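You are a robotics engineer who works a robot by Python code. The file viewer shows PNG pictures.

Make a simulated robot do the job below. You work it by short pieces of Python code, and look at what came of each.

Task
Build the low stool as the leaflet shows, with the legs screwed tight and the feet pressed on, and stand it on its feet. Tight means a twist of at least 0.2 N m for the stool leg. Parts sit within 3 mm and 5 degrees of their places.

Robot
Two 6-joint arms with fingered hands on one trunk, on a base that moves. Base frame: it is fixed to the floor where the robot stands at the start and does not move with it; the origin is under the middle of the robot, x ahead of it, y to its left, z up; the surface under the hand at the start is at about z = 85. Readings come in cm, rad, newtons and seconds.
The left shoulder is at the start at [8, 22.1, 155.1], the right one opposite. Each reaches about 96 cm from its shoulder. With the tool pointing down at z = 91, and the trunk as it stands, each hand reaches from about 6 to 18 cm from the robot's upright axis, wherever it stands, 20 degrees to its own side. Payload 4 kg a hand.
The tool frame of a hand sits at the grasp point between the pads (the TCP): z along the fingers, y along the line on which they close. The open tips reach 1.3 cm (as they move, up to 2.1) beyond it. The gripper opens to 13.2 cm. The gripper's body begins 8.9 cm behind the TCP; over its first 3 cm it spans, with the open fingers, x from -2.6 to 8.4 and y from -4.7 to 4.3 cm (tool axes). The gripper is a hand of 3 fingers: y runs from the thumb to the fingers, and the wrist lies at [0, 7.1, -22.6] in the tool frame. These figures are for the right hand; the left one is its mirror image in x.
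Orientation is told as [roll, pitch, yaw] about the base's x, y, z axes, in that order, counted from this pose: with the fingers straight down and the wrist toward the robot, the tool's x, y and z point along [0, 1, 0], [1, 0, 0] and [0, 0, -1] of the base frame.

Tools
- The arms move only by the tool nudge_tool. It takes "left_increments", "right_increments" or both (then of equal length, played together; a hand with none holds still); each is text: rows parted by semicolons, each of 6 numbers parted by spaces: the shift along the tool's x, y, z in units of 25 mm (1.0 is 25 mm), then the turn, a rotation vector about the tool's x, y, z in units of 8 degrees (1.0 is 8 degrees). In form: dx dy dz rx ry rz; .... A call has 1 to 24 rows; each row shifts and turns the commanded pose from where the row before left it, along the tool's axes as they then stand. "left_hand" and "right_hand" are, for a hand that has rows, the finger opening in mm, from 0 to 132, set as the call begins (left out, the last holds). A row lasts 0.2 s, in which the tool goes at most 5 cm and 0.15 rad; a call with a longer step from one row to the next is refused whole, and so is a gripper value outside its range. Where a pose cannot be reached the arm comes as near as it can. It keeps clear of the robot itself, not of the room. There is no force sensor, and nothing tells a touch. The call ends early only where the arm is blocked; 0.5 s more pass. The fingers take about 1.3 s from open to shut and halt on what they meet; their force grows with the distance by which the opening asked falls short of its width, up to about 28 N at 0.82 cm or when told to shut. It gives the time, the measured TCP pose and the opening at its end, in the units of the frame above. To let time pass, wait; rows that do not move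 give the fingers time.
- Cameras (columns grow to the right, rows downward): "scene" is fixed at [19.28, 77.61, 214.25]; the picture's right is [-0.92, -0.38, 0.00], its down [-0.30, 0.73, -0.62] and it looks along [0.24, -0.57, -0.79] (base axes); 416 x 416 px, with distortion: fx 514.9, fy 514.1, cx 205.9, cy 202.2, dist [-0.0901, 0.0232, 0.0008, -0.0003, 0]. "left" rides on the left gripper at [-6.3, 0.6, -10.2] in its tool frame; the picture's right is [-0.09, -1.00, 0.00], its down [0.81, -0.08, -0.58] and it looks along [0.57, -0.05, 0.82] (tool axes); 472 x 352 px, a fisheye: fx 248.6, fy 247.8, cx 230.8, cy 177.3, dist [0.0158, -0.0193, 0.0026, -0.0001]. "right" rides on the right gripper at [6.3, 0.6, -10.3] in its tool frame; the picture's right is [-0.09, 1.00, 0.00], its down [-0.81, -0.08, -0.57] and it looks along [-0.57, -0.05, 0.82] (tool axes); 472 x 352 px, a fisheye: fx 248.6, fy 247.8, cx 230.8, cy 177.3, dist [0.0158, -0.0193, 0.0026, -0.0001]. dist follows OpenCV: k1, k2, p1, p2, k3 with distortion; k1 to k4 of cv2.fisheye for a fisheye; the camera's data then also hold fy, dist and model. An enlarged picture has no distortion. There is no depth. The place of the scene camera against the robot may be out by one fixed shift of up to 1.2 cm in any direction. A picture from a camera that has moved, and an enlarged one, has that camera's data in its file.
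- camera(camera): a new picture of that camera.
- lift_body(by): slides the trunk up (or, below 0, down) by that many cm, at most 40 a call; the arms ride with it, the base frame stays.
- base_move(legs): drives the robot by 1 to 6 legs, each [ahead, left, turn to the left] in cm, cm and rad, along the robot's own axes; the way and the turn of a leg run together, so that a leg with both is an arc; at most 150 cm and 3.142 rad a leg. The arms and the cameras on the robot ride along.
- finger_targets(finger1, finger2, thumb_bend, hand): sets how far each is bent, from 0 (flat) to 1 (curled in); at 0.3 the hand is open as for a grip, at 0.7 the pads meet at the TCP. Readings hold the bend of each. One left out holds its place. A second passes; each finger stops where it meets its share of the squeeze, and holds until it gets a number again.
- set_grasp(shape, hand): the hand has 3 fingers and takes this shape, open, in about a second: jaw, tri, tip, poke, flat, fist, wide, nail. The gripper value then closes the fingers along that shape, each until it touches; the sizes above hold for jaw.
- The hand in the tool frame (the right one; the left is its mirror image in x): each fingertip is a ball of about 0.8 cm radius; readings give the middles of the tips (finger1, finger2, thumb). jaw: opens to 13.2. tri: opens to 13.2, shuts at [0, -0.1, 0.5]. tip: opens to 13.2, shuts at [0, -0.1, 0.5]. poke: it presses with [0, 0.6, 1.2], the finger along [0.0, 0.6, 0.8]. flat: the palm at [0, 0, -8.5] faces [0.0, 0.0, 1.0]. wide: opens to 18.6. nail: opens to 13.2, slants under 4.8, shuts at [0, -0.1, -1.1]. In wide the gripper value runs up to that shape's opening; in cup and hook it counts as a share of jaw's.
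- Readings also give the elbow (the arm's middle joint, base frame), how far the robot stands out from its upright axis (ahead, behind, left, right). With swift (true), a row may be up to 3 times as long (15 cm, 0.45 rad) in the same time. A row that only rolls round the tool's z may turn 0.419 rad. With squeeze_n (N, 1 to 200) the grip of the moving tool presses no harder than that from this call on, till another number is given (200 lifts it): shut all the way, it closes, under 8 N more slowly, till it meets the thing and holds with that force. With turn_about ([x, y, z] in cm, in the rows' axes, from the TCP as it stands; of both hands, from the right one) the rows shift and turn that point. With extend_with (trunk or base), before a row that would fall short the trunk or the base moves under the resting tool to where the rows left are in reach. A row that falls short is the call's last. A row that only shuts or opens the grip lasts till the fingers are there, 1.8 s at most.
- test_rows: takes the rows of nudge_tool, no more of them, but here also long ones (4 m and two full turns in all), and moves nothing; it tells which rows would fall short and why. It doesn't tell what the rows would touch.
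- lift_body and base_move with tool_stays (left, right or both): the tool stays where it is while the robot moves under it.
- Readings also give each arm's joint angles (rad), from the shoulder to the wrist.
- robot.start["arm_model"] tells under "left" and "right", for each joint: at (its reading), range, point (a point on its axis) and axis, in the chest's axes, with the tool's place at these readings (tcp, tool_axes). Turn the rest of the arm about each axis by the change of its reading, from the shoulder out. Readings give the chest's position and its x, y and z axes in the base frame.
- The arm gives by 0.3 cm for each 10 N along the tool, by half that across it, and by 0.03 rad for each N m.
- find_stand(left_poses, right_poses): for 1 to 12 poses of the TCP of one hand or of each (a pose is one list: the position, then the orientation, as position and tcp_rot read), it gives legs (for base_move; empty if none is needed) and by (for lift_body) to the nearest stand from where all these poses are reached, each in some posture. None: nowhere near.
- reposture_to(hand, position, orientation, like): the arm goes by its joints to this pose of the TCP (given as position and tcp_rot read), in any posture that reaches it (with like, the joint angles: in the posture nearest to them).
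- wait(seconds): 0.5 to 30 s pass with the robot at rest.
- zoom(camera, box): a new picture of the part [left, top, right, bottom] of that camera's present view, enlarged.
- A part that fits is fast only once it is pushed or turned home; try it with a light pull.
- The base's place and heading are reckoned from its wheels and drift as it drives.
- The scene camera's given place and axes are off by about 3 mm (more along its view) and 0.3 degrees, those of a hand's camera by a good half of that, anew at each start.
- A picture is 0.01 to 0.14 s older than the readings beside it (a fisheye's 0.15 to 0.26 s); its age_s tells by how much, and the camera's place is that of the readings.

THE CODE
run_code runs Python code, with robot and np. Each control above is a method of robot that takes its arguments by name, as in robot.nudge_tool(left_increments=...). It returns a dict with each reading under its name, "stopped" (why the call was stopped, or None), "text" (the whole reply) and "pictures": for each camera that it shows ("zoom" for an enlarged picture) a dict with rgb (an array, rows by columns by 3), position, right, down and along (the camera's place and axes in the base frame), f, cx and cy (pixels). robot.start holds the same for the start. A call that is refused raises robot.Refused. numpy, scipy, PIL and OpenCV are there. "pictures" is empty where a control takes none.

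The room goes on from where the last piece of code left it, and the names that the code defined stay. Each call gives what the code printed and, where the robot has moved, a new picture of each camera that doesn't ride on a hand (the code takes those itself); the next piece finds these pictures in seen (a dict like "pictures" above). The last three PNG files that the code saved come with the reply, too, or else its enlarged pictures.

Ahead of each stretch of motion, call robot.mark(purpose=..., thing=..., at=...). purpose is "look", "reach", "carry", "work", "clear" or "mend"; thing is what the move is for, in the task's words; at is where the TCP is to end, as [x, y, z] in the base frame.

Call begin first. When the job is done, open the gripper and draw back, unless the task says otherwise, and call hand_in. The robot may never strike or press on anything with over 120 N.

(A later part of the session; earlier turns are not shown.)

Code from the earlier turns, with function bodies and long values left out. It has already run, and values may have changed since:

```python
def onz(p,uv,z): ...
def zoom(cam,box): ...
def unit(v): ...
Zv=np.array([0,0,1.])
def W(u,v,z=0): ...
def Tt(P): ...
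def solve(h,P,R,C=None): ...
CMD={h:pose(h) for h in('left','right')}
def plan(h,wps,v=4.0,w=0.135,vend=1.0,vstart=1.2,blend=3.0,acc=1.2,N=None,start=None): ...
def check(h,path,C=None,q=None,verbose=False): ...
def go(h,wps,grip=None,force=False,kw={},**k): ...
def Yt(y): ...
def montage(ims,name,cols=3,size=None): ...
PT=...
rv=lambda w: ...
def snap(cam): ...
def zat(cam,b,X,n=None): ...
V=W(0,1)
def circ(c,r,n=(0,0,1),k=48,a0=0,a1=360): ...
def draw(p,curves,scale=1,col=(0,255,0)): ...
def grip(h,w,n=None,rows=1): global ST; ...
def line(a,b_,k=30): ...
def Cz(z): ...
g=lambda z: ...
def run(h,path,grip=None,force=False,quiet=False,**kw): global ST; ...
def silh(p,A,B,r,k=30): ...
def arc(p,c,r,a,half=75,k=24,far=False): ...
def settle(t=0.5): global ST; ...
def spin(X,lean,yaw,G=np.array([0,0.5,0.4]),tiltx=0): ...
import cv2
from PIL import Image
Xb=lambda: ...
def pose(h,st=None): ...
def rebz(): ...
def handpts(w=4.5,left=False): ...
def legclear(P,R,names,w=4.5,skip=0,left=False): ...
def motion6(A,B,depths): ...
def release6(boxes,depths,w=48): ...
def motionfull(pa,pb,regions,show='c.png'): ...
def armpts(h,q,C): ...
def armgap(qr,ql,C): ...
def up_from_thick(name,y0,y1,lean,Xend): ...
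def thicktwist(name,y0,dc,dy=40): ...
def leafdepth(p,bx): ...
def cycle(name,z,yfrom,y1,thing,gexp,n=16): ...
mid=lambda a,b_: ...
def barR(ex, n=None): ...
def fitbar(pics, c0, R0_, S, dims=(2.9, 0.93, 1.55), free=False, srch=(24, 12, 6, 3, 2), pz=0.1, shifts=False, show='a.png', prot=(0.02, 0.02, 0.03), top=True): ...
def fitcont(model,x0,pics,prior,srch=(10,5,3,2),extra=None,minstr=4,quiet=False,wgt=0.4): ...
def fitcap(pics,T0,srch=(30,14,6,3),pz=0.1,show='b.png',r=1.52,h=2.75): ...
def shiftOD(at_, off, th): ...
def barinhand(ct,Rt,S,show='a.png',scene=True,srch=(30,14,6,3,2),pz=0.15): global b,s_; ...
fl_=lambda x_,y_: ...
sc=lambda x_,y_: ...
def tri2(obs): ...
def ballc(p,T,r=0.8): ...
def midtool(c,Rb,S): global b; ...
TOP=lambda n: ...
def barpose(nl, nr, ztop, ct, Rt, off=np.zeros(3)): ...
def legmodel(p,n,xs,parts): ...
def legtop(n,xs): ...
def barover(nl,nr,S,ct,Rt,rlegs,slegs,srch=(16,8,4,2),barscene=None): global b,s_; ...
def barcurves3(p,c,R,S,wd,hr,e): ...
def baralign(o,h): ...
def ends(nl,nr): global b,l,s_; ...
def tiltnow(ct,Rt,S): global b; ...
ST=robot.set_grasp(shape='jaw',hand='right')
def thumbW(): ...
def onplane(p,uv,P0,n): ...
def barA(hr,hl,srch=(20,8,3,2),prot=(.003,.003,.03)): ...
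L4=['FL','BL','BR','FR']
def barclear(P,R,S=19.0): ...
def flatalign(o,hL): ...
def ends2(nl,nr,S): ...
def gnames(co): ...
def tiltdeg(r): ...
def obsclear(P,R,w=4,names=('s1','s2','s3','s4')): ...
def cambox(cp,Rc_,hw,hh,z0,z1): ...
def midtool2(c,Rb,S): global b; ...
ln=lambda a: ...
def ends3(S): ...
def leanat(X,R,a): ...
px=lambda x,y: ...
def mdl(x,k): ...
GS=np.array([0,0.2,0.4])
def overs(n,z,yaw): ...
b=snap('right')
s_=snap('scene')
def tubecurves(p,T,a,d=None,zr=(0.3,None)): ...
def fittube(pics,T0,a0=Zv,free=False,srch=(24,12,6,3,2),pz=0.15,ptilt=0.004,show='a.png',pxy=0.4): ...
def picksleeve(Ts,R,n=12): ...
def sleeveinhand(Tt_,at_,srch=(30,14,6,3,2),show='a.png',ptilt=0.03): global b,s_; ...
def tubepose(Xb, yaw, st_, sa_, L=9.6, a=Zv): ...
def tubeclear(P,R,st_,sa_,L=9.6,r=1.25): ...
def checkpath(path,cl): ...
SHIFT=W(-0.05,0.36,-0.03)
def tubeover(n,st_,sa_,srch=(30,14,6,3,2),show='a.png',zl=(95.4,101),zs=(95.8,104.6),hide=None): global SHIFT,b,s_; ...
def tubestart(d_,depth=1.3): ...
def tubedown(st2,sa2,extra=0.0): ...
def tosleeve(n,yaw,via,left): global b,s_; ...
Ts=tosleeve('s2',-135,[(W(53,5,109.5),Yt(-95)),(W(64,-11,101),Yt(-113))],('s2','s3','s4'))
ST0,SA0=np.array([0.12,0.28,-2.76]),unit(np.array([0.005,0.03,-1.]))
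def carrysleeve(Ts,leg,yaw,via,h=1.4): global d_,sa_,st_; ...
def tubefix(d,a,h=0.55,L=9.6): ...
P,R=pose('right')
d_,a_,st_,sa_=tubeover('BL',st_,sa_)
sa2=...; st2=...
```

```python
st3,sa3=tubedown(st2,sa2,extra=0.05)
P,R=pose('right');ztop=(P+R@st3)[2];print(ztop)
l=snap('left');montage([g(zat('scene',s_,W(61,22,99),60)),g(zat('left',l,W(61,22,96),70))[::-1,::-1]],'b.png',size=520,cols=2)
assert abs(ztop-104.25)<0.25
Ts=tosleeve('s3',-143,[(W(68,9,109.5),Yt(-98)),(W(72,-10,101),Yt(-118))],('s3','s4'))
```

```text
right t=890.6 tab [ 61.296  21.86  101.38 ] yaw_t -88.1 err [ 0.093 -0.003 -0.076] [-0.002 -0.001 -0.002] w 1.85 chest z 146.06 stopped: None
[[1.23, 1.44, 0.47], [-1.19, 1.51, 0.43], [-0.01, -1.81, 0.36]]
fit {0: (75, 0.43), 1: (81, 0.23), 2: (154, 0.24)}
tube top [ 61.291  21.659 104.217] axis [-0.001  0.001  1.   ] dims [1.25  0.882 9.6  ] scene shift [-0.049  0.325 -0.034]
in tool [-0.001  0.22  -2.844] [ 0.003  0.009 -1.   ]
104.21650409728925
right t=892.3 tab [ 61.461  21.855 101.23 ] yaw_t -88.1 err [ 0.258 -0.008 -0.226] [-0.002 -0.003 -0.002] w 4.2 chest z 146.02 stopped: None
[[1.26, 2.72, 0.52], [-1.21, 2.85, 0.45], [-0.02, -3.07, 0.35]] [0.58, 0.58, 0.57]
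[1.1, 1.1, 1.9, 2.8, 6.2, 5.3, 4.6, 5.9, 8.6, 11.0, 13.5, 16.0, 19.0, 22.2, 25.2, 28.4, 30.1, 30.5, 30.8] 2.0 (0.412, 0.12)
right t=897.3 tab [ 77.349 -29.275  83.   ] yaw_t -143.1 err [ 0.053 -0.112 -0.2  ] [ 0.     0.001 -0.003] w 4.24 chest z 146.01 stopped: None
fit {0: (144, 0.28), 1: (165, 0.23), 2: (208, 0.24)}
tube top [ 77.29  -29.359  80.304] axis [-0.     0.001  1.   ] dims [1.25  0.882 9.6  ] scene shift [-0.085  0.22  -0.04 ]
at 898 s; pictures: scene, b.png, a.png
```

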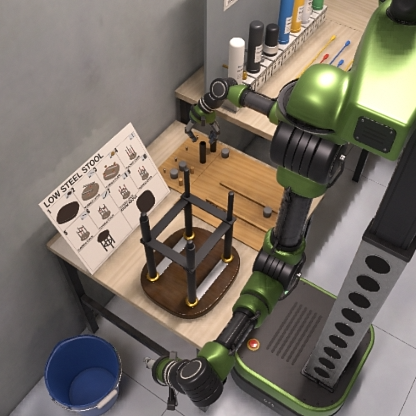

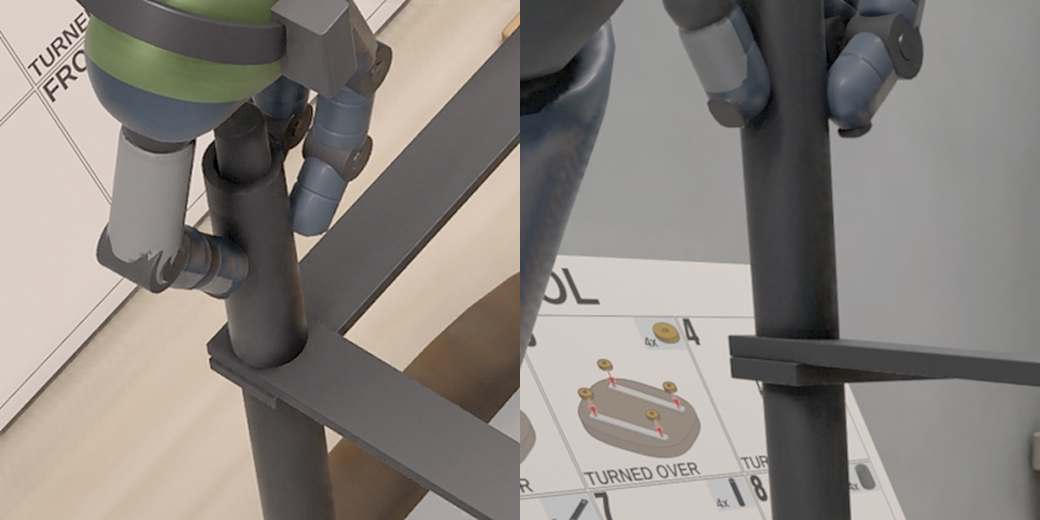

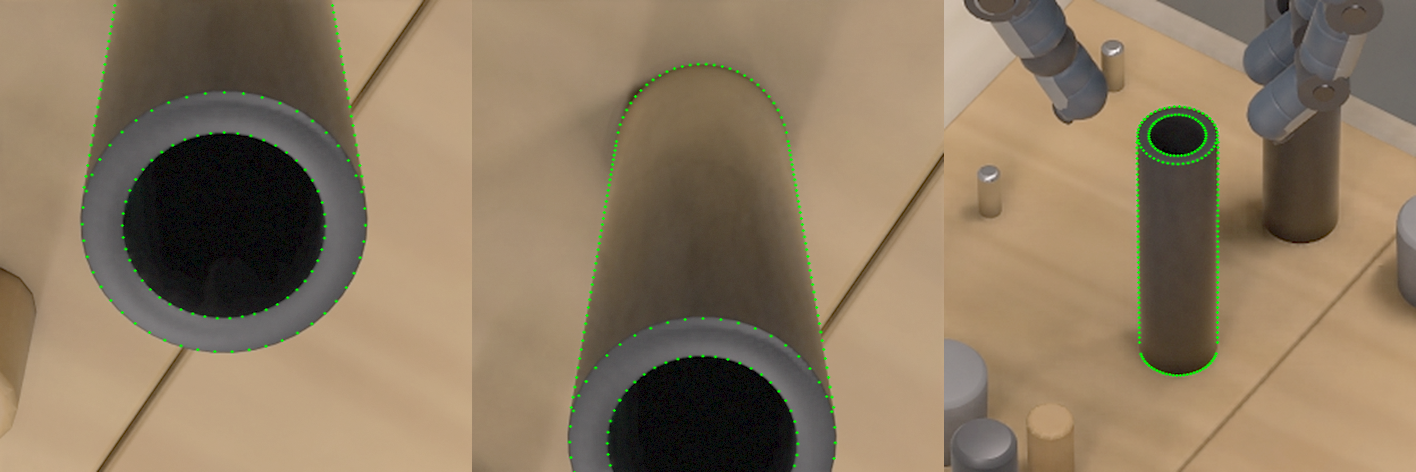

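```python
ST0,SA0=np.array([0.05,0.24,-2.8]),unit(np.array([0.003,0.015,-1.]))
for cz in(146,148,150):
    for X in (W(45.8,3,114.4),W(48,-0.5,114.6),W(52,-5,110),W(60.8,2.7,114.4),W(62,-1,114.6)):
        print(cz,Tt(X),[float(solve('right',X,Yt(y),Cz(cz))[1].round(2)) for y in(-115,-110,-105,-100,-95,-90,-85)])
    print([float(solve('right',W(77.3,-36.3,77.5),Yt(y),Cz(cz))[1].round(2)) for y in(-150,)],solve('right',W(77.3,-29.3,77.5),Yt(-143),Cz(cz))[1])
```

```text
146 [ 45.8   3.  114.4] [-0.05, 0.02, 0.08, 0.1, 0.08, 0.07, 0.04]
146 [ 48.   -0.5 114.6] [0.02, 0.08, 0.08, 0.06, 0.04, 0.02, -0.01]
146 [ 52.  -5. 110.] [0.17, 0.2, 0.18, 0.15, 0.12, 0.09, 0.06]
146 [ 60.8   2.7 114.4] [0.16, 0.21, 0.19, 0.17, 0.14, 0.11, 0.08]
146 [ 62.   -1.  114.6] [0.18, 0.17, 0.14, 0.12, 0.09, 0.06, 0.03]
[0.86] 0.842568113008701
148 [ 45.8   3.  114.4] [-0.04, 0.03, 0.09, 0.15, 0.14, 0.12, 0.1]
148 [ 48.   -0.5 114.6] [0.03, 0.1, 0.14, 0.12, 0.1, 0.08, 0.05]
148 [ 52.  -5. 110.] [0.19, 0.25, 0.24, 0.21, 0.18, 0.14, 0.11]
148 [ 60.8   2.7 114.4] [0.17, 0.24, 0.23, 0.21, 0.18, 0.16, 0.12]
148 [ 62.   -1.  114.6] [0.22, 0.21, 0.19, 0.17, 0.14, 0.11, 0.07]
[0.84] 0.8552537590463889
150 [ 45.8   3.  114.4] [-0.03, 0.04, 0.11, 0.18, 0.2, 0.18, 0.15]
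150 [ 48.   -0.5 114.6] [0.05, 0.11, 0.18, 0.18, 0.16, 0.13, 0.1]
150 [ 52.  -5. 110.] [0.21, 0.28, 0.29, 0.27, 0.23, 0.2, 0.16]
150 [ 60.8   2.7 114.4] [0.19, 0.26, 0.28, 0.26, 0.23, 0.2, 0.17]
150 [ 62.   -1.  114.6] [0.24, 0.26, 0.24, 0.21, 0.18, 0.15, 0.11]
[0.7] 0.7238212305036021
at 898 s; pictures: none, as the robot has not moved
```

```python
carrysleeve(Ts,'FR',-101,[(W(62,-16,101),Yt(-122)),(W(51.5,-4.5,112),Yt(-106))],h=1.3)
```

```text
clear [6.7 1.2] (0.061, 0.22) 21
right t=901.1 tab [ 77.477 -29.298  77.48 ] yaw_t -143.1 err [ 0.047 -0.106 -0.22 ] [ 0.001 -0.    -0.003] w 1.76 chest z 146.01 stopped: None
[[1.21, 1.49, 0.5], [-1.18, 1.57, 0.46], [-0.06, -1.67, 0.32]] [0.66, 0.65, 0.64]
right t=905.8 tab [ 45.993   3.083 114.25 ] yaw_t -101.3 err [ 0.081 -0.153 -0.147] [-0.001 -0.003 -0.006] w 1.71 chest z 145.95 stopped: None
[[1.21, 1.49, 0.5], [-1.24, 1.55, 0.37], [-0.01, -1.56, 0.33]]
fit {0: (126, 0.46), 1: (76, 0.04), 2: (198, 0.24)}
tube top [ 45.871   2.824 117.011] axis [ 0.001 -0.011  1.   ] dims [1.25  0.882 9.6  ] scene shift [-0.053  0.282 -0.046]
in tool [-0.045  0.315 -2.767] [ 0.008  0.026 -1.   ]
fit {0: (121, 0.5), 1: (79, 0.05), 2: (46, 0.24), 3: (195, 0.24), 4: (100, 0.24)}
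bottom-tip [-0.062  0.046  1.11 ] axis [ 0.001 -0.011  1.   ] leg vs scene place [ 0.056 -0.123 -0.053] scene [-0.05   0.279 -0.053] in tool [-0.046  0.315 -2.765] [ 0.008  0.025 -1.   ]
at 906 s; pictures: scene, a.png
```

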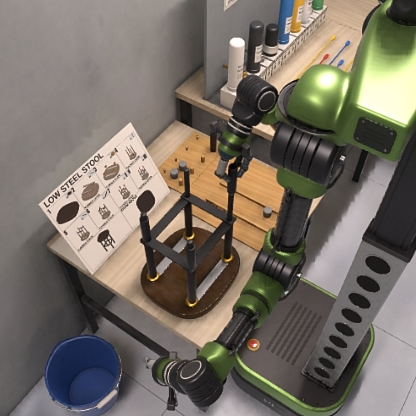

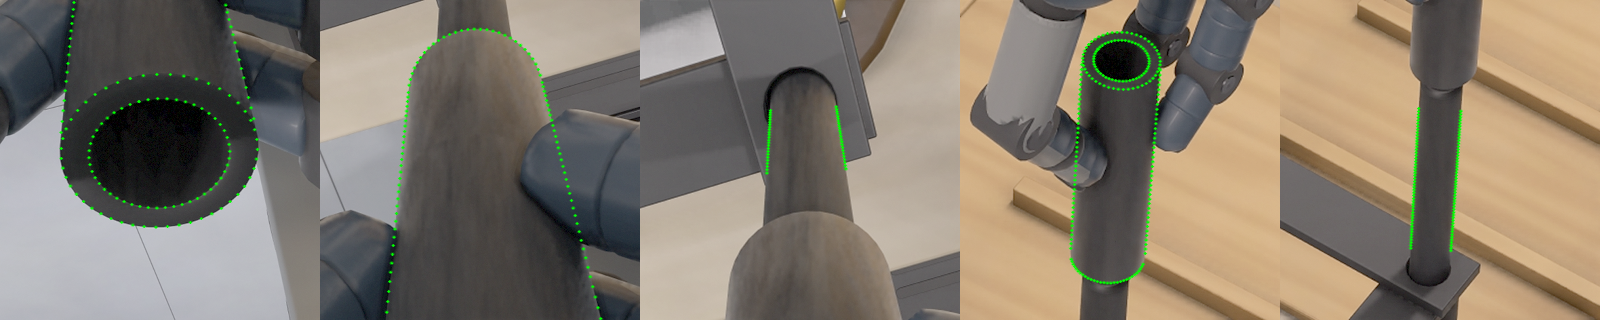

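```python
tubestart(d_);st2,sa2=sleeveinhand(st_,sa_,show=None)
assert abs(st2[2]-st_[2])<0.15
st3,sa3=tubedown(st2,sa2,extra=0.05)
P,R=pose('right');ztop=(P+R@st3)[2];print(ztop)
l=snap('left');montage([g(zat('scene',s_,W(46,3,99),60)),g(zat('left',l,W(46,3,97),70))[::-1,::-1]],'b.png',size=520,cols=2)
def sideclear(P,R,w=4.2):
    hp_=handpts(w);Xw=Tt(P+hp_[:,:3]@R.T);r=hp_[:,3]
    slab=np.hypot(np.maximum(Xw[:,1]+42.4,0),np.maximum(np.maximum(Xw[:,2]-85,82-Xw[:,2]),0))-r
    fil=np.hypot(Xw[:,0]-76.7,Xw[:,1]+48.4)-3.2-r;pan=np.hypot(np.maximum(86.8-Xw[:,0],0),np.maximum(Xw[:,1]+44.6,0))-r
    return np.round([slab.min(),fil.min(),pan.min()],1)
for y in(-145,-152,-160):
    print(y,[sideclear(*overs('s4',z,y)) for z in(77.3,80,83)],solve('right',*overs('s4',77.3,y))[0].round(2))
```

```text
right t=907.8 tab [ 45.986   3.163 111.95 ] yaw_t -101.4 err [ 0.012 -0.027 -0.036] [-0.001 -0.002 -0.008] w 1.61 chest z 145.95 stopped: None
[[1.2, 1.39, 0.55], [-1.24, 1.55, 0.37], [0.01, -1.69, 0.47]]
fit {0: (121, 0.47), 1: (78, 0.13), 2: (197, 0.25)}
tube top [ 45.867   3.075 114.685] axis [0.    0.027 1.   ] dims [1.25  0.882 9.6  ] scene shift [ 0.036  0.368 -0.052]
in tool [-0.081  0.164 -2.744] [ 0.   -0.01 -1.  ]
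right t=910.5 tab [ 46.059   3.251 101.51 ] yaw_t -101.4 err [0.087 0.262 0.039] [-0.    -0.002 -0.008] w 1.63 chest z 145.96 stopped: None
[[1.2, 1.39, 0.55], [-1.24, 1.55, 0.37], [0.01, -1.69, 0.47]]
fit {0: (76, 0.54), 1: (77, 0.25), 2: (172, 0.27)}
tube top [ 45.916   3.08  104.279] axis [-0.005  0.009  1.   ] dims [1.25  0.882 9.6  ] scene shift [-0.059  0.222 -0.037]
in tool [-0.083  0.234 -2.766] [-0.001  0.007 -1.   ]
104.279018693847
-145 [array([1.6, 1.6, 4.6]), array([1.6, 1.6, 4.6]), array([2. , 1.6, 4.6])] [ 0.18  0.36  0.    0.96  0.63 -0.9   2.05]
-152 [array([1.5, 1.6, 5.1]), array([2. , 1.6, 5.1]), array([2.3, 1.6, 5.1])] [ 0.17  0.34  0.    0.99  0.57 -0.83  2.2 ]
-160 [array([1.5, 1. , 5.8]), array([2.5, 1. , 5.8]), array([2.7, 1. , 5.8])] [ 0.15  0.32  0.    1.02  0.47 -0.77  2.39]
at 911 s; pictures: scene, a.png, b.png
```

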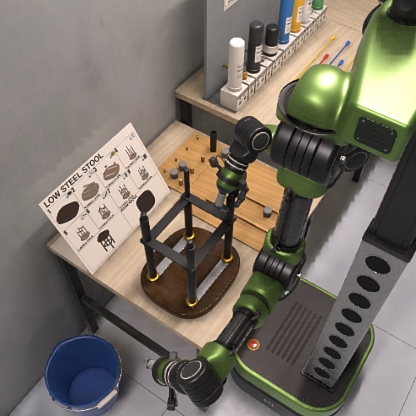

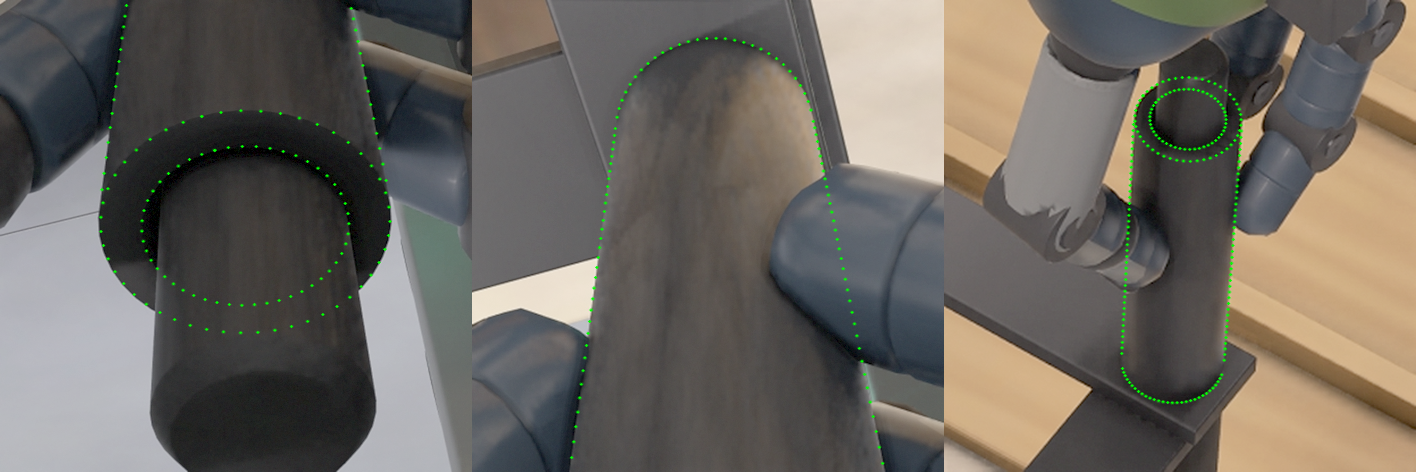

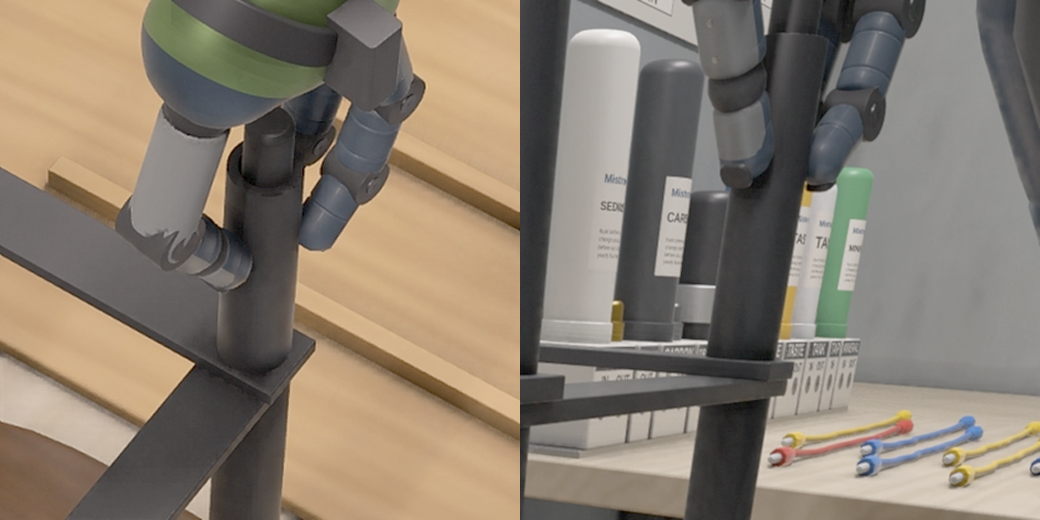

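```python
zs=[zat('scene',s_,W(78,-46,90),90),zat('left',l,W(76,-46,90),60)]
box=[line(W(60,-42.4,85),W(95,-42.4,85),50)]
Image.fromarray(np.hstack([cv2.resize(draw(dict(z,rgb=g(z)),box,800/z['rgb'].shape[0]),(800,800)) for z in zs])).save('b.png')
```

```text
at 911 s; pictures: b.png
```

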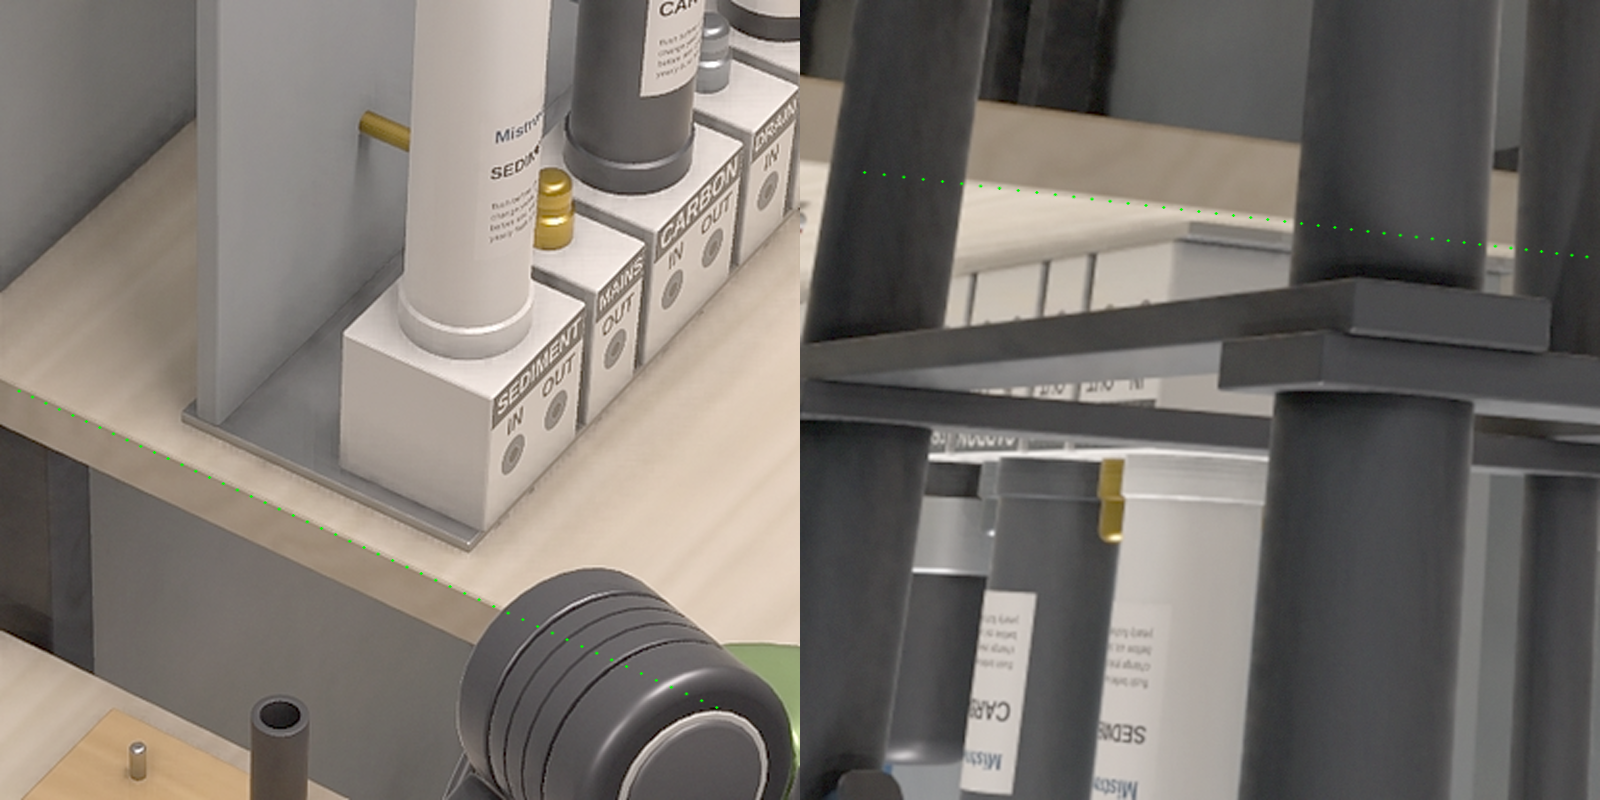

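```python
z=zs[0];k=z['rgb'].shape[0]/800
c1=onz(z,np.array([485,531])*k,85.4);c2=onz(z,np.array([340,466])*k,85.4);print(Tt(c1),Tt(c2),Tt(onz(z,np.array([470,547])*k,85.2)))
print(Tt(onplane(z,np.array([487,401])*k,c1,V)),Tt(onplane(z,np.array([343,334])*k,c2,V)))
```

```text
[ 73.176 -45.715  85.4  ] [ 80.468 -45.72   85.4  ] [ 73.285 -44.712  85.2  ]
[ 73.48  -45.715  92.3  ] [ 80.522 -45.72   92.515]
at 911 s; pictures: none, as the robot has not moved
```

```python
Ts=tosleeve('s4',-149,[(W(50,-6,108),Yt(-110)),(W(64,-24,96),Yt(-135))],('s4',))
P,R=pose('right');montage([g(zat('scene',s_,P+Zv*10,110)),g(b)],'b.png',size=600,cols=2)
```

```text
right t=912.2 tab [ 46.047   3.259 101.46 ] yaw_t -101.4 err [ 0.076  0.269 -0.011] [-0.001 -0.002 -0.008] w 4.28 chest z 145.95 stopped: None
[[1.19, 2.91, 0.5], [-1.2, 2.92, 0.56], [0.01, -3.0, 0.43]] [0.57, 0.57, 0.57]
[1.0, 1.0, 1.8, 2.7, 6.1, 8.8, 9.6, 11.8, 14.9, 18.3, 21.7, 25.1, 28.3, 31.6, 34.9, 36.4, 36.8, 37.0] 2.1 (0.181, 0.15)
right t=917.0 tab [ 77.277 -36.161  83.31 ] yaw_t -149.1 err [-0.005 -0.008  0.11 ] [ 0.001 -0.001 -0.001] w 4.21 chest z 146.1 stopped: None
fit {0: (147, 0.24), 1: (167, 0.25), 2: (208, 0.25)}
tube top [ 77.194 -36.322  80.357] axis [-0.001  0.     1.   ] dims [1.25  0.882 9.6  ] scene shift [-0.064  0.222 -0.048]
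at 918 s; pictures: scene, a.png, b.png
```

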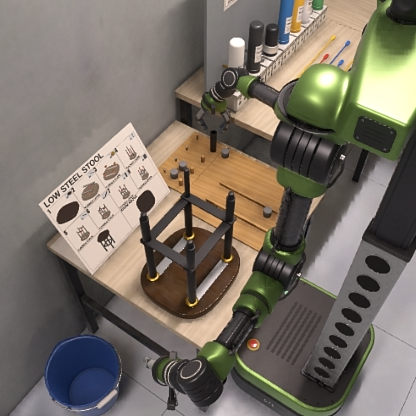

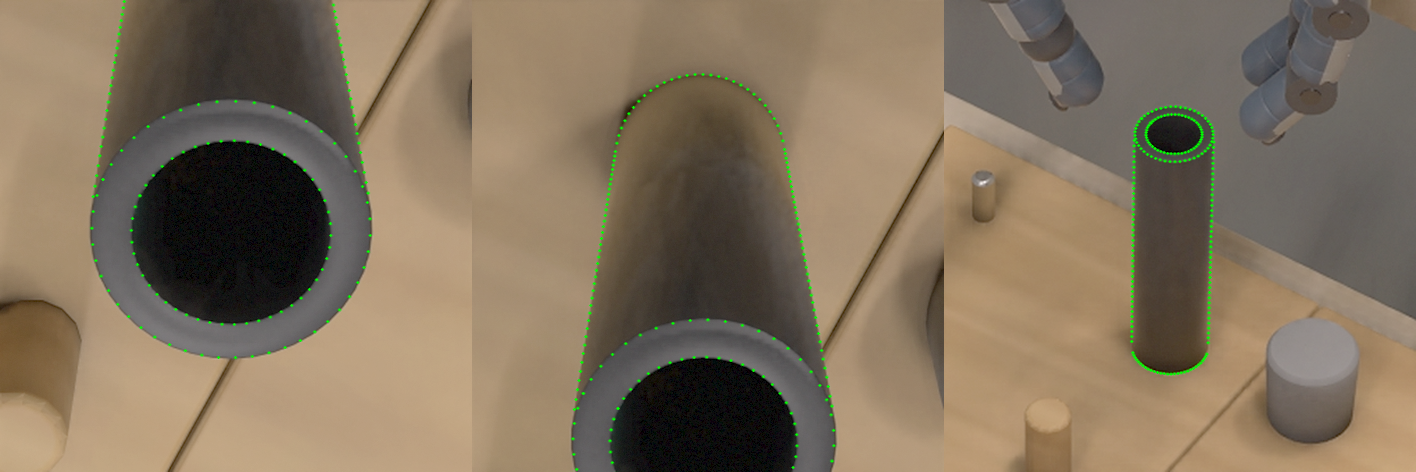

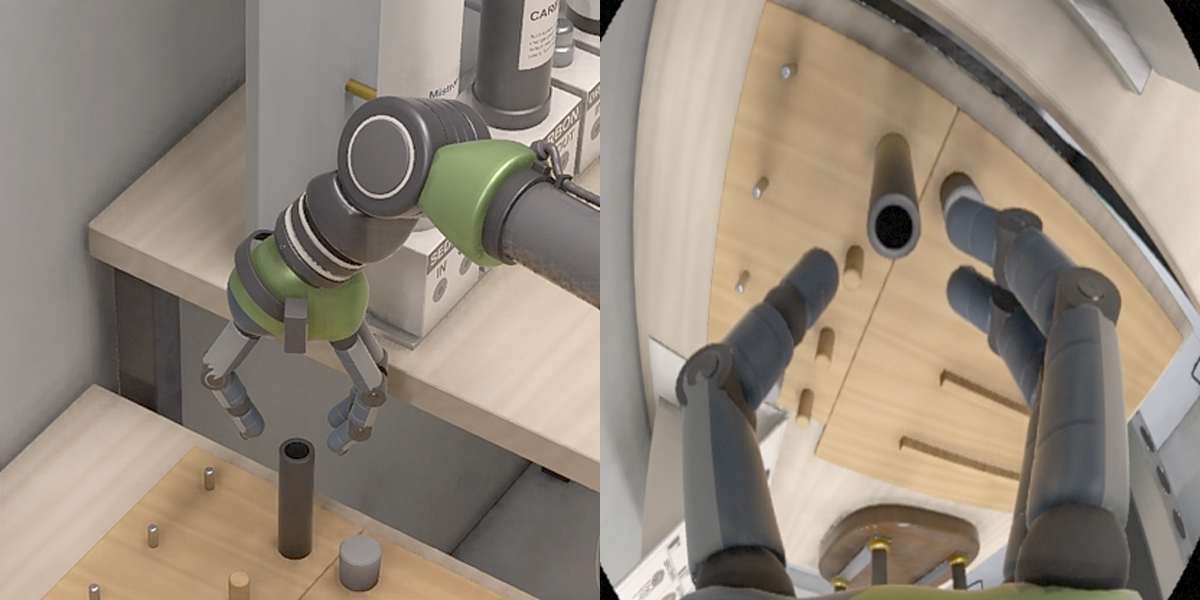

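```python
carrysleeve(Ts,'BR',-104,[(W(72,-22,99),Yt(-132)),(W(65,-8,111.5),Yt(-112))],h=1.3)
```

```text
clear [6.7 1.2] (0.138, 0.22) 20
right t=921.7 tab [ 77.49  -36.288  77.55 ] yaw_t -149.1 err [ 0.133 -0.081 -0.15 ] [-0.001  0.001 -0.001] w 1.65 chest z 146.1 stopped: None
[[1.29, 1.6, 0.52], [-1.21, 1.29, 0.46], [-0.01, -1.69, 0.32]] [0.65, 0.67, 0.64]
right t=926.8 tab [ 61.      2.914 114.33 ] yaw_t -104.4 err [ 0.122 -0.039 -0.067] [ 0.002 -0.004 -0.006] w 1.67 chest z 145.97 stopped: None
[[1.29, 1.6, 0.52], [-1.21, 1.29, 0.46], [-0.01, -1.69, 0.32]]
fit {0: (122, 0.45), 1: (79, 0.05), 2: (192, 0.26)}
tube top [ 60.869   2.659 117.035] axis [-0.032 -0.014  0.999] dims [1.25  0.882 9.6  ] scene shift [ 0.061  0.143 -0.028]
in tool [-0.029  0.326 -2.792] [-0.021  0.033 -0.999]
fit {0: (124, 0.51), 1: (82, 0.24), 2: (48, 0.64), 3: (193, 0.25), 4: (100, 0.23)}
bottom-tip [0.337 0.032 1.148] axis [-0.031 -0.013  0.999] leg vs scene place [ 0.084 -0.144 -0.06 ] scene [ 0.067  0.131 -0.06 ] in tool [-0.022  0.326 -2.799] [-0.021  0.033 -0.999]
at 927 s; pictures: scene, a.png
```

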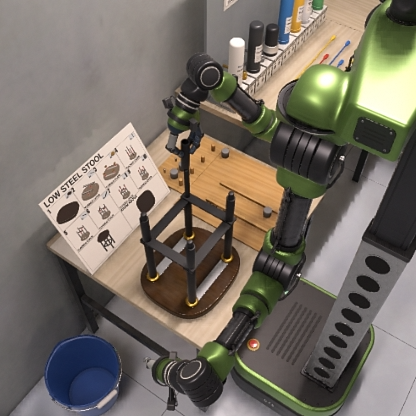

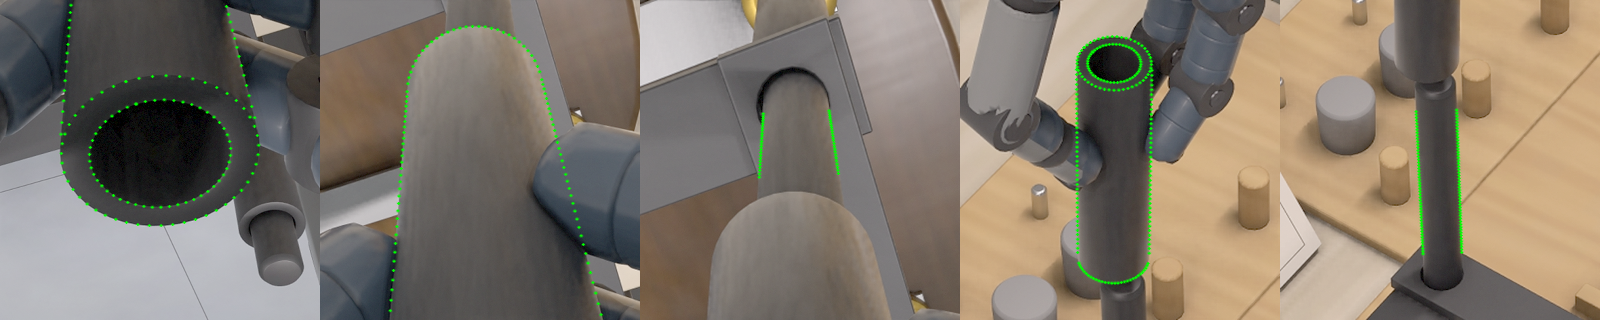

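```python
P,R=pose('right');tubefix(d_,R@sa_)
d_,a_,st_,sa_=tubeover('BR',st_,sa_)
if np.linalg.norm(d_[:2])<0.2:
    tubestart(d_);st2,sa2=sleeveinhand(st_,sa_,show=None)
    if abs(st2[2]-st_[2])<0.15:
        st3,sa3=tubedown(st2,sa2,extra=0.05)
        P,R=pose('right');ztop=(P+R@st3)[2];print(ztop)
        l=snap('left');montage([g(zat('scene',s_,W(61,3,99),60)),g(zat('left',l,W(61,3,97),70))[::-1,::-1]],'b.png',size=520,cols=2)
```

```text
right t=928.2 tab [ 60.832   2.887 113.78 ] yaw_t -104.4 err [ 0.081 -0.126 -0.017] [-0.002 -0.    -0.007] w 1.67 chest z 145.97 stopped: None
fit {0: (122, 0.47), 1: (82, 0.25), 2: (46, 0.16), 3: (196, 0.26), 4: (100, 0.23)}
bottom-tip [-0.104 -0.017  0.639] axis [0.001 0.005 1.   ] leg vs scene place [ 0.069 -0.102 -0.076] scene [-0.045  0.336 -0.076] in tool [-0.026  0.328 -2.798] [-0.022  0.033 -0.999]
right t=930.3 tab [ 60.934   2.889 111.79 ] yaw_t -104.2 err [ 0.079 -0.141 -0.069] [-0.003 -0.001 -0.005] w 1.67 chest z 145.97 stopped: None
[[1.29, 1.6, 0.52], [-1.21, 1.29, 0.46], [-0.01, -1.69, 0.32]]
fit {0: (122, 0.5), 1: (82, 0.25), 2: (197, 0.26)}
tube top [ 60.932   2.726 114.574] axis [-0.     0.005  1.   ] dims [1.25  0.882 9.6  ] scene shift [-0.101  0.233 -0.037]
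in tool [-0.037  0.327 -2.793] [-0.024  0.033 -0.999]
right t=933.0 tab [ 60.875   2.876 101.4  ] yaw_t -104.3 err [ 0.017 -0.116 -0.055] [ 0.001 -0.001 -0.006] w 1.6 chest z 145.98 stopped: None
[[1.19, 1.56, 0.38], [-1.18, 1.21, 0.47], [-0.01, -1.68, 0.47]]
fit {0: (86, 0.32), 1: (79, 0.32), 2: (175, 0.42)}
tube top [ 60.862   2.683 104.225] axis [0.002 0.009 1.   ] dims [1.25  0.882 9.6  ] scene shift [ 0.026  0.3   -0.035]
in tool [-0.026  0.274 -2.827] [-0.024  0.024 -0.999]
104.22462527986166
at 933 s; pictures: scene, a.png, b.png
```

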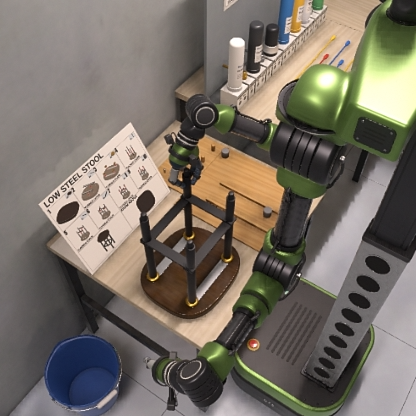

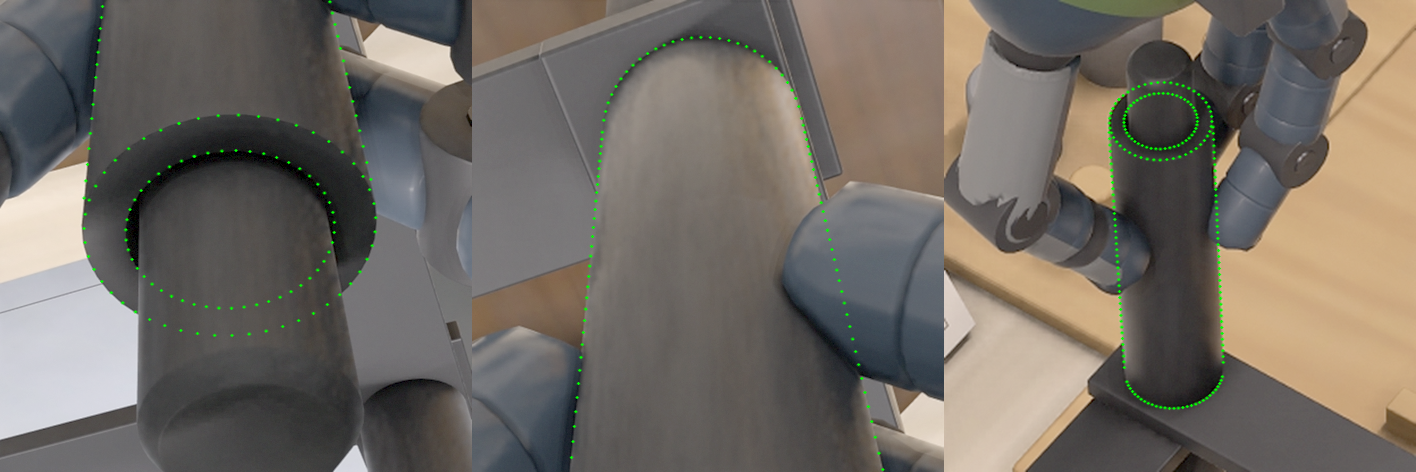

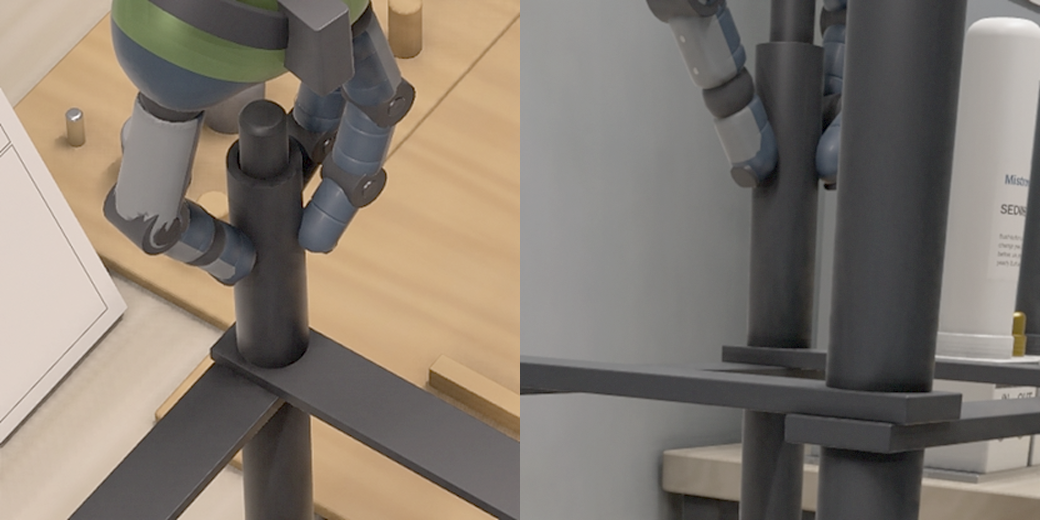

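```python
s_=snap('scene')
zs=[zoom('scene',[60,195,130,265]),zoom('scene',[105,150,175,220]),zoom('scene',[40,170,110,240]),zoom('scene',[85,125,155,195])]
montage([g(z) for z in zs],'a.png',size=700,cols=2)
montage([g(zat('scene',s_,W(80,-21,72),44)),g(zat('scene',s_,W(73,-36,72),34)),g(zat('scene',s_,W(44.7,-21,72),34))],'b.png',size=520)
```

```text
at 933 s; pictures: a.png, b.png
```

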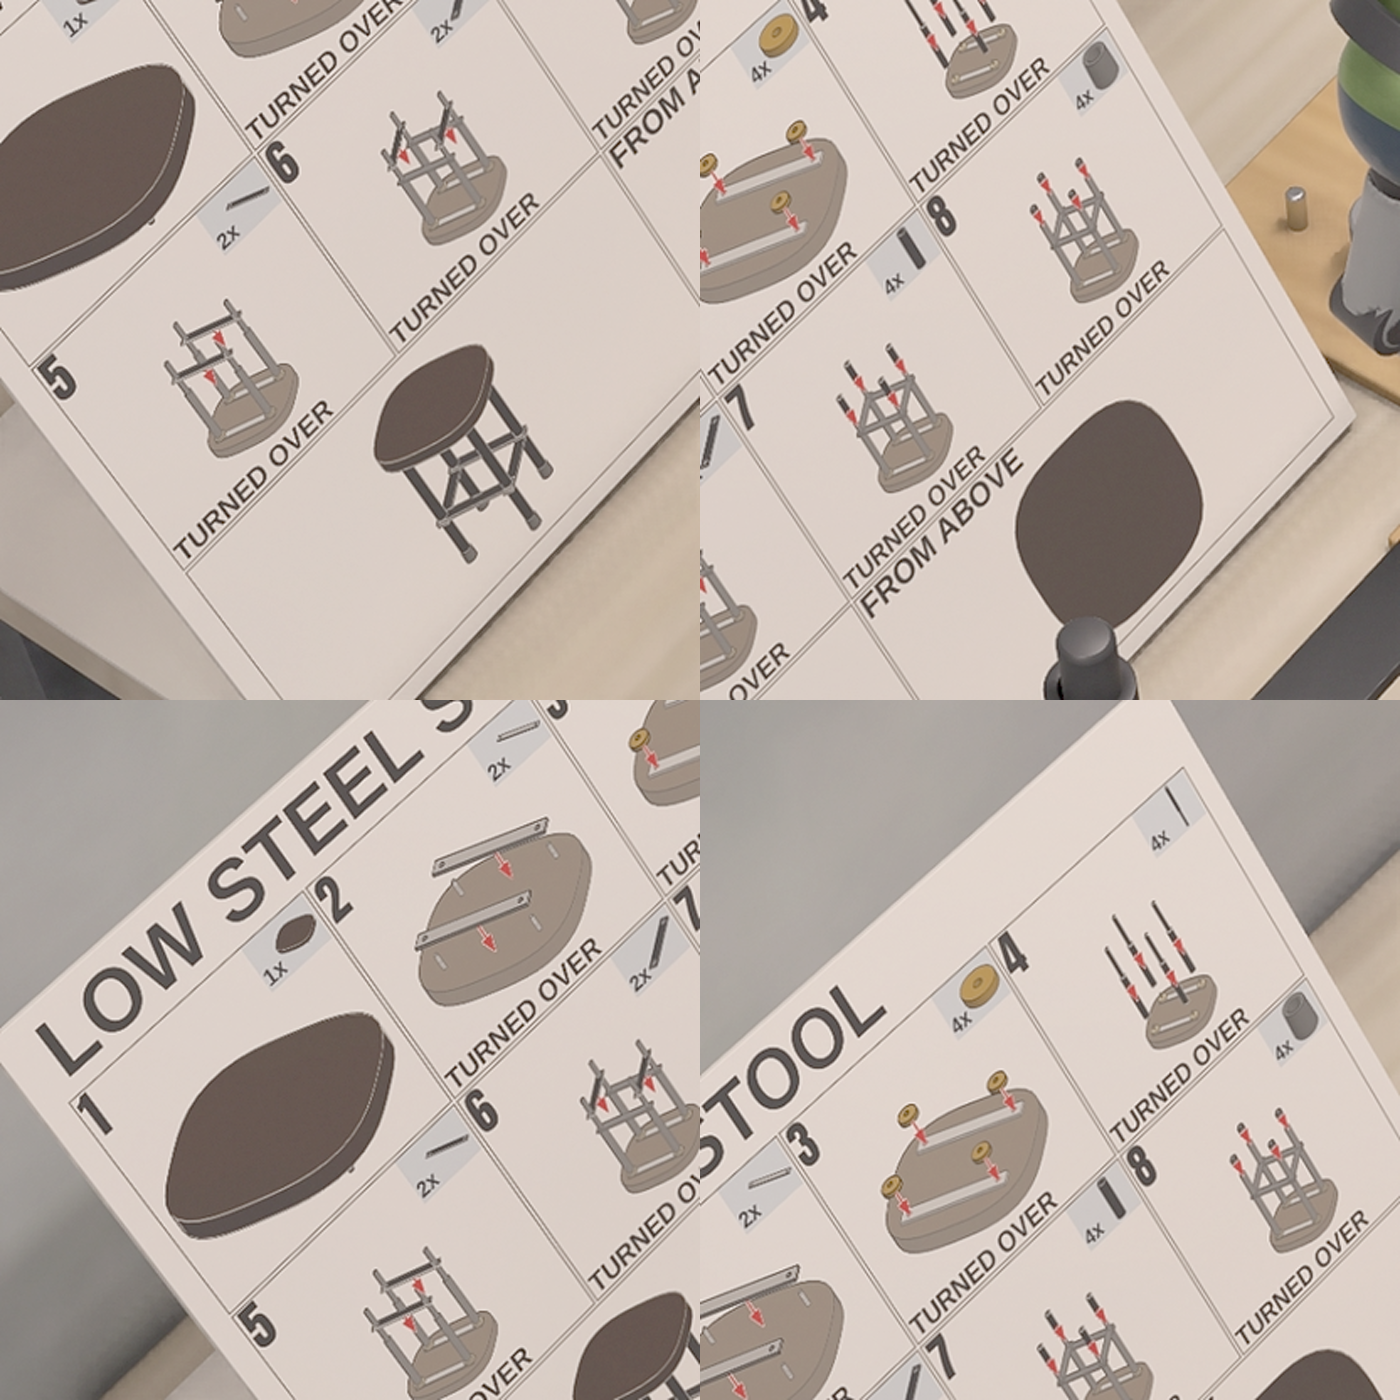

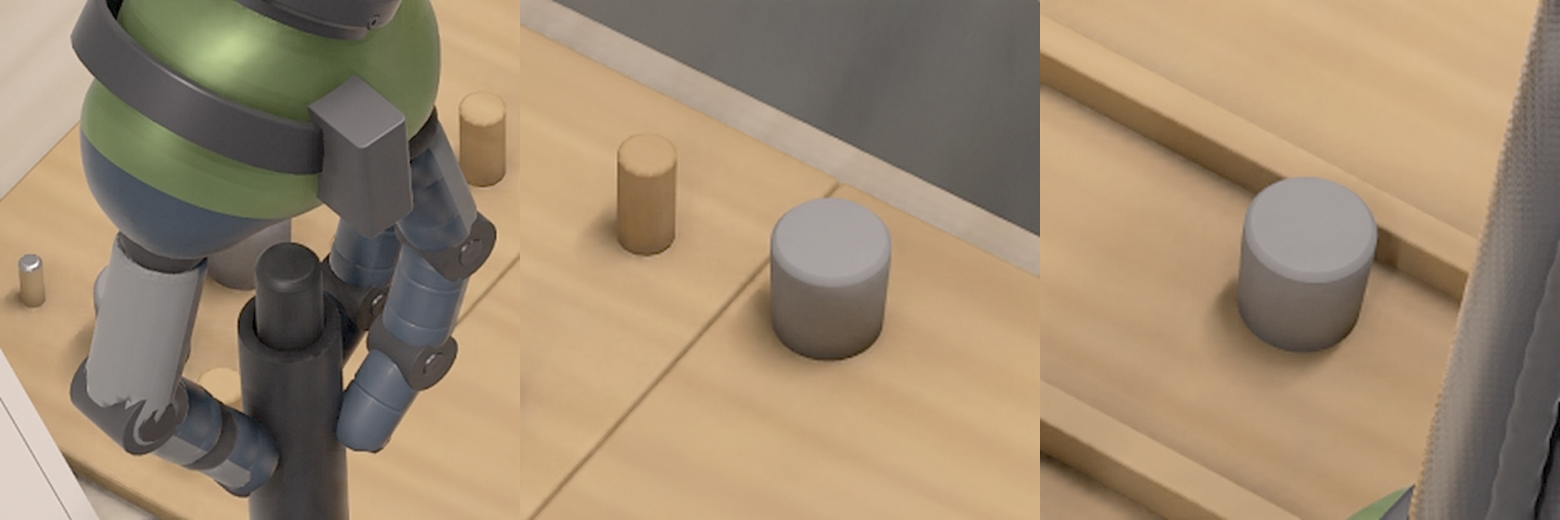

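```python
GF=np.array([0,0.17,0.45])
FP={}
for n,X in(('f1',W(44.7,-21,73.4)),('f2',W(72,-36.7,73.4))):
    FP[n]=fitcap([zat('scene',s_,X,24)],X,srch=(50,24,10,4),pz=0.02,show=None)
def tofoot(n,yaw,via,what,up=8.5,z=76.4,w=38,opened=False):
    global b,s_
    Pc,Rc=CMD['right'];robot.mark(purpose='clear',thing=what,at=(Pc+Zv*up).tolist())
    Ph,Rh=spin(np.r_[FP[n][:2],z]-SHIFT*[.7,.7,0],0,yaw,G=GF)
    wps=[(Pc+Zv*up,Rc)]+via+[(Ph+W(-1,0.5,6),Rh),(Ph,Rh)]
    path=plan('right',wps,v=4.3,vstart=1.0,vend=0.8,blend=3)
    cl=[min(legclear(p,r,L4,w=4.2).values()) for p,r in path];m=check('right',path)[:2];sc=np.min([sideclear(p,r) for p,r in path],0);print(cl,m,sc)
    assert min(cl[2:])>0.7 and m[0]>0.02 and sc.min()>0.8
    if not opened: grip('right',42)
    run('right',path[:3],quiet=True);robot.mark(purpose='reach',thing='foot',at=(Ph-Zv*3.7).tolist());run('right',path[3:],grip=w);settle();print(ST['right_fingertips'])
    b=snap('right');s_=snap('scene')
FD=np.array([1.52,2.75])
def capcurves(p,T,a,d=None):
    r,h=FD if d is None else d
    return [circ(T,r-0.17,a,50),arc(p,T-a*0.12,r-0.03,a,70,24,far=True)]+silh(p,T-a*(h-0.15),T-a*0.35,r,16)+[arc(p,T-a*h,r,a,70,26)]
def fitfoot(pics,T0,a0=Zv,free=False,srch=(30,14,6,3,2),pz=0.15,ptilt=0.004,show='a.png'):
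    e1=unit(np.cross(V,a0));e2=np.cross(a0,e1)
    def get(x): return T0+x[:3],unit(a0+x[3]*e1+x[4]*e2),FD+(x[5:7] if free else 0)
    def model(x,k):
        T,a,d=get(x);sh=SHIFT+x[7:10] if pics[k]['position'][2]>150 else 0
        return capcurves(pics[k],T+sh,a,d)
    x=fitcont(model,np.zeros(10),pics,np.array([.4,.4,pz,ptilt,ptilt,.05,.15,.2,.2,.08]),srch=srch,minstr=2)
    if show: montage([draw(dict(p,rgb=g(p)),model(x,k),472/p['rgb'].shape[0]) for k,p in enumerate(pics)],show,size=472,cols=len(pics))
    T,a,d=get(x);print('foot top',Tt(T),'axis',Tt(a),'dims',d,'scene shift',Tt(SHIFT+x[7:10]));return T,a,d
tofoot('f1',-101,[(W(54,-9,106),Yt(-104)),(W(46,-20,90),Yt(-101))],'sleeve')
T0=FP['f1']-SHIFT
Tf,a_,d_=fitfoot([zat('right',b,T0-Zv,80),zat('scene',s_,T0-Zv,22)],T0,free=True)
```

```text
fit {0: (107, 1.41)}
cap [ 44.656 -20.953  73.4  ] [-0.016  0.016  0.077]
fit {0: (107, 1.24)}
cap [ 71.882 -36.389  73.399] [-0.005  0.013  0.061]
[1.2, 1.2, 1.6, 1.2, 3.5, 6.7, 9.5, 11.3, 12.5, 14.1, 15.9, 16.6, 16.9, 17.2, 17.3, 17.5] (0.238, 0.13) [15.4 30.4 39.1]
right t=934.6 tab [ 60.939   2.911 101.27 ] yaw_t -104.2 err [ 0.081 -0.082 -0.185] [ 0.    -0.002 -0.005] w 4.19 chest z 145.97 stopped: None
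[[1.29, 2.84, 0.48], [-1.22, 2.81, 0.45], [0.0, -2.94, 0.44]] [0.58, 0.58, 0.57]
right t=939.4 tab [ 44.644 -21.081  76.61 ] yaw_t -101.2 err [-0.075 -0.06  -0.24 ] [-0.004 -0.003 -0.004] w 3.59 chest z 146.1 stopped: None
[[1.26, 2.66, 0.63], [-1.17, 2.65, 0.6], [0.03, -2.77, 0.36]]
fit {0: (104, 0.58), 1: (116, 0.53)}
foot top [ 44.529 -21.151  73.524] axis [ 0. -0.  1.] dims [1.506 2.767] scene shift [ 0.099  0.269 -0.061]
at 940 s; pictures: scene, a.png
```

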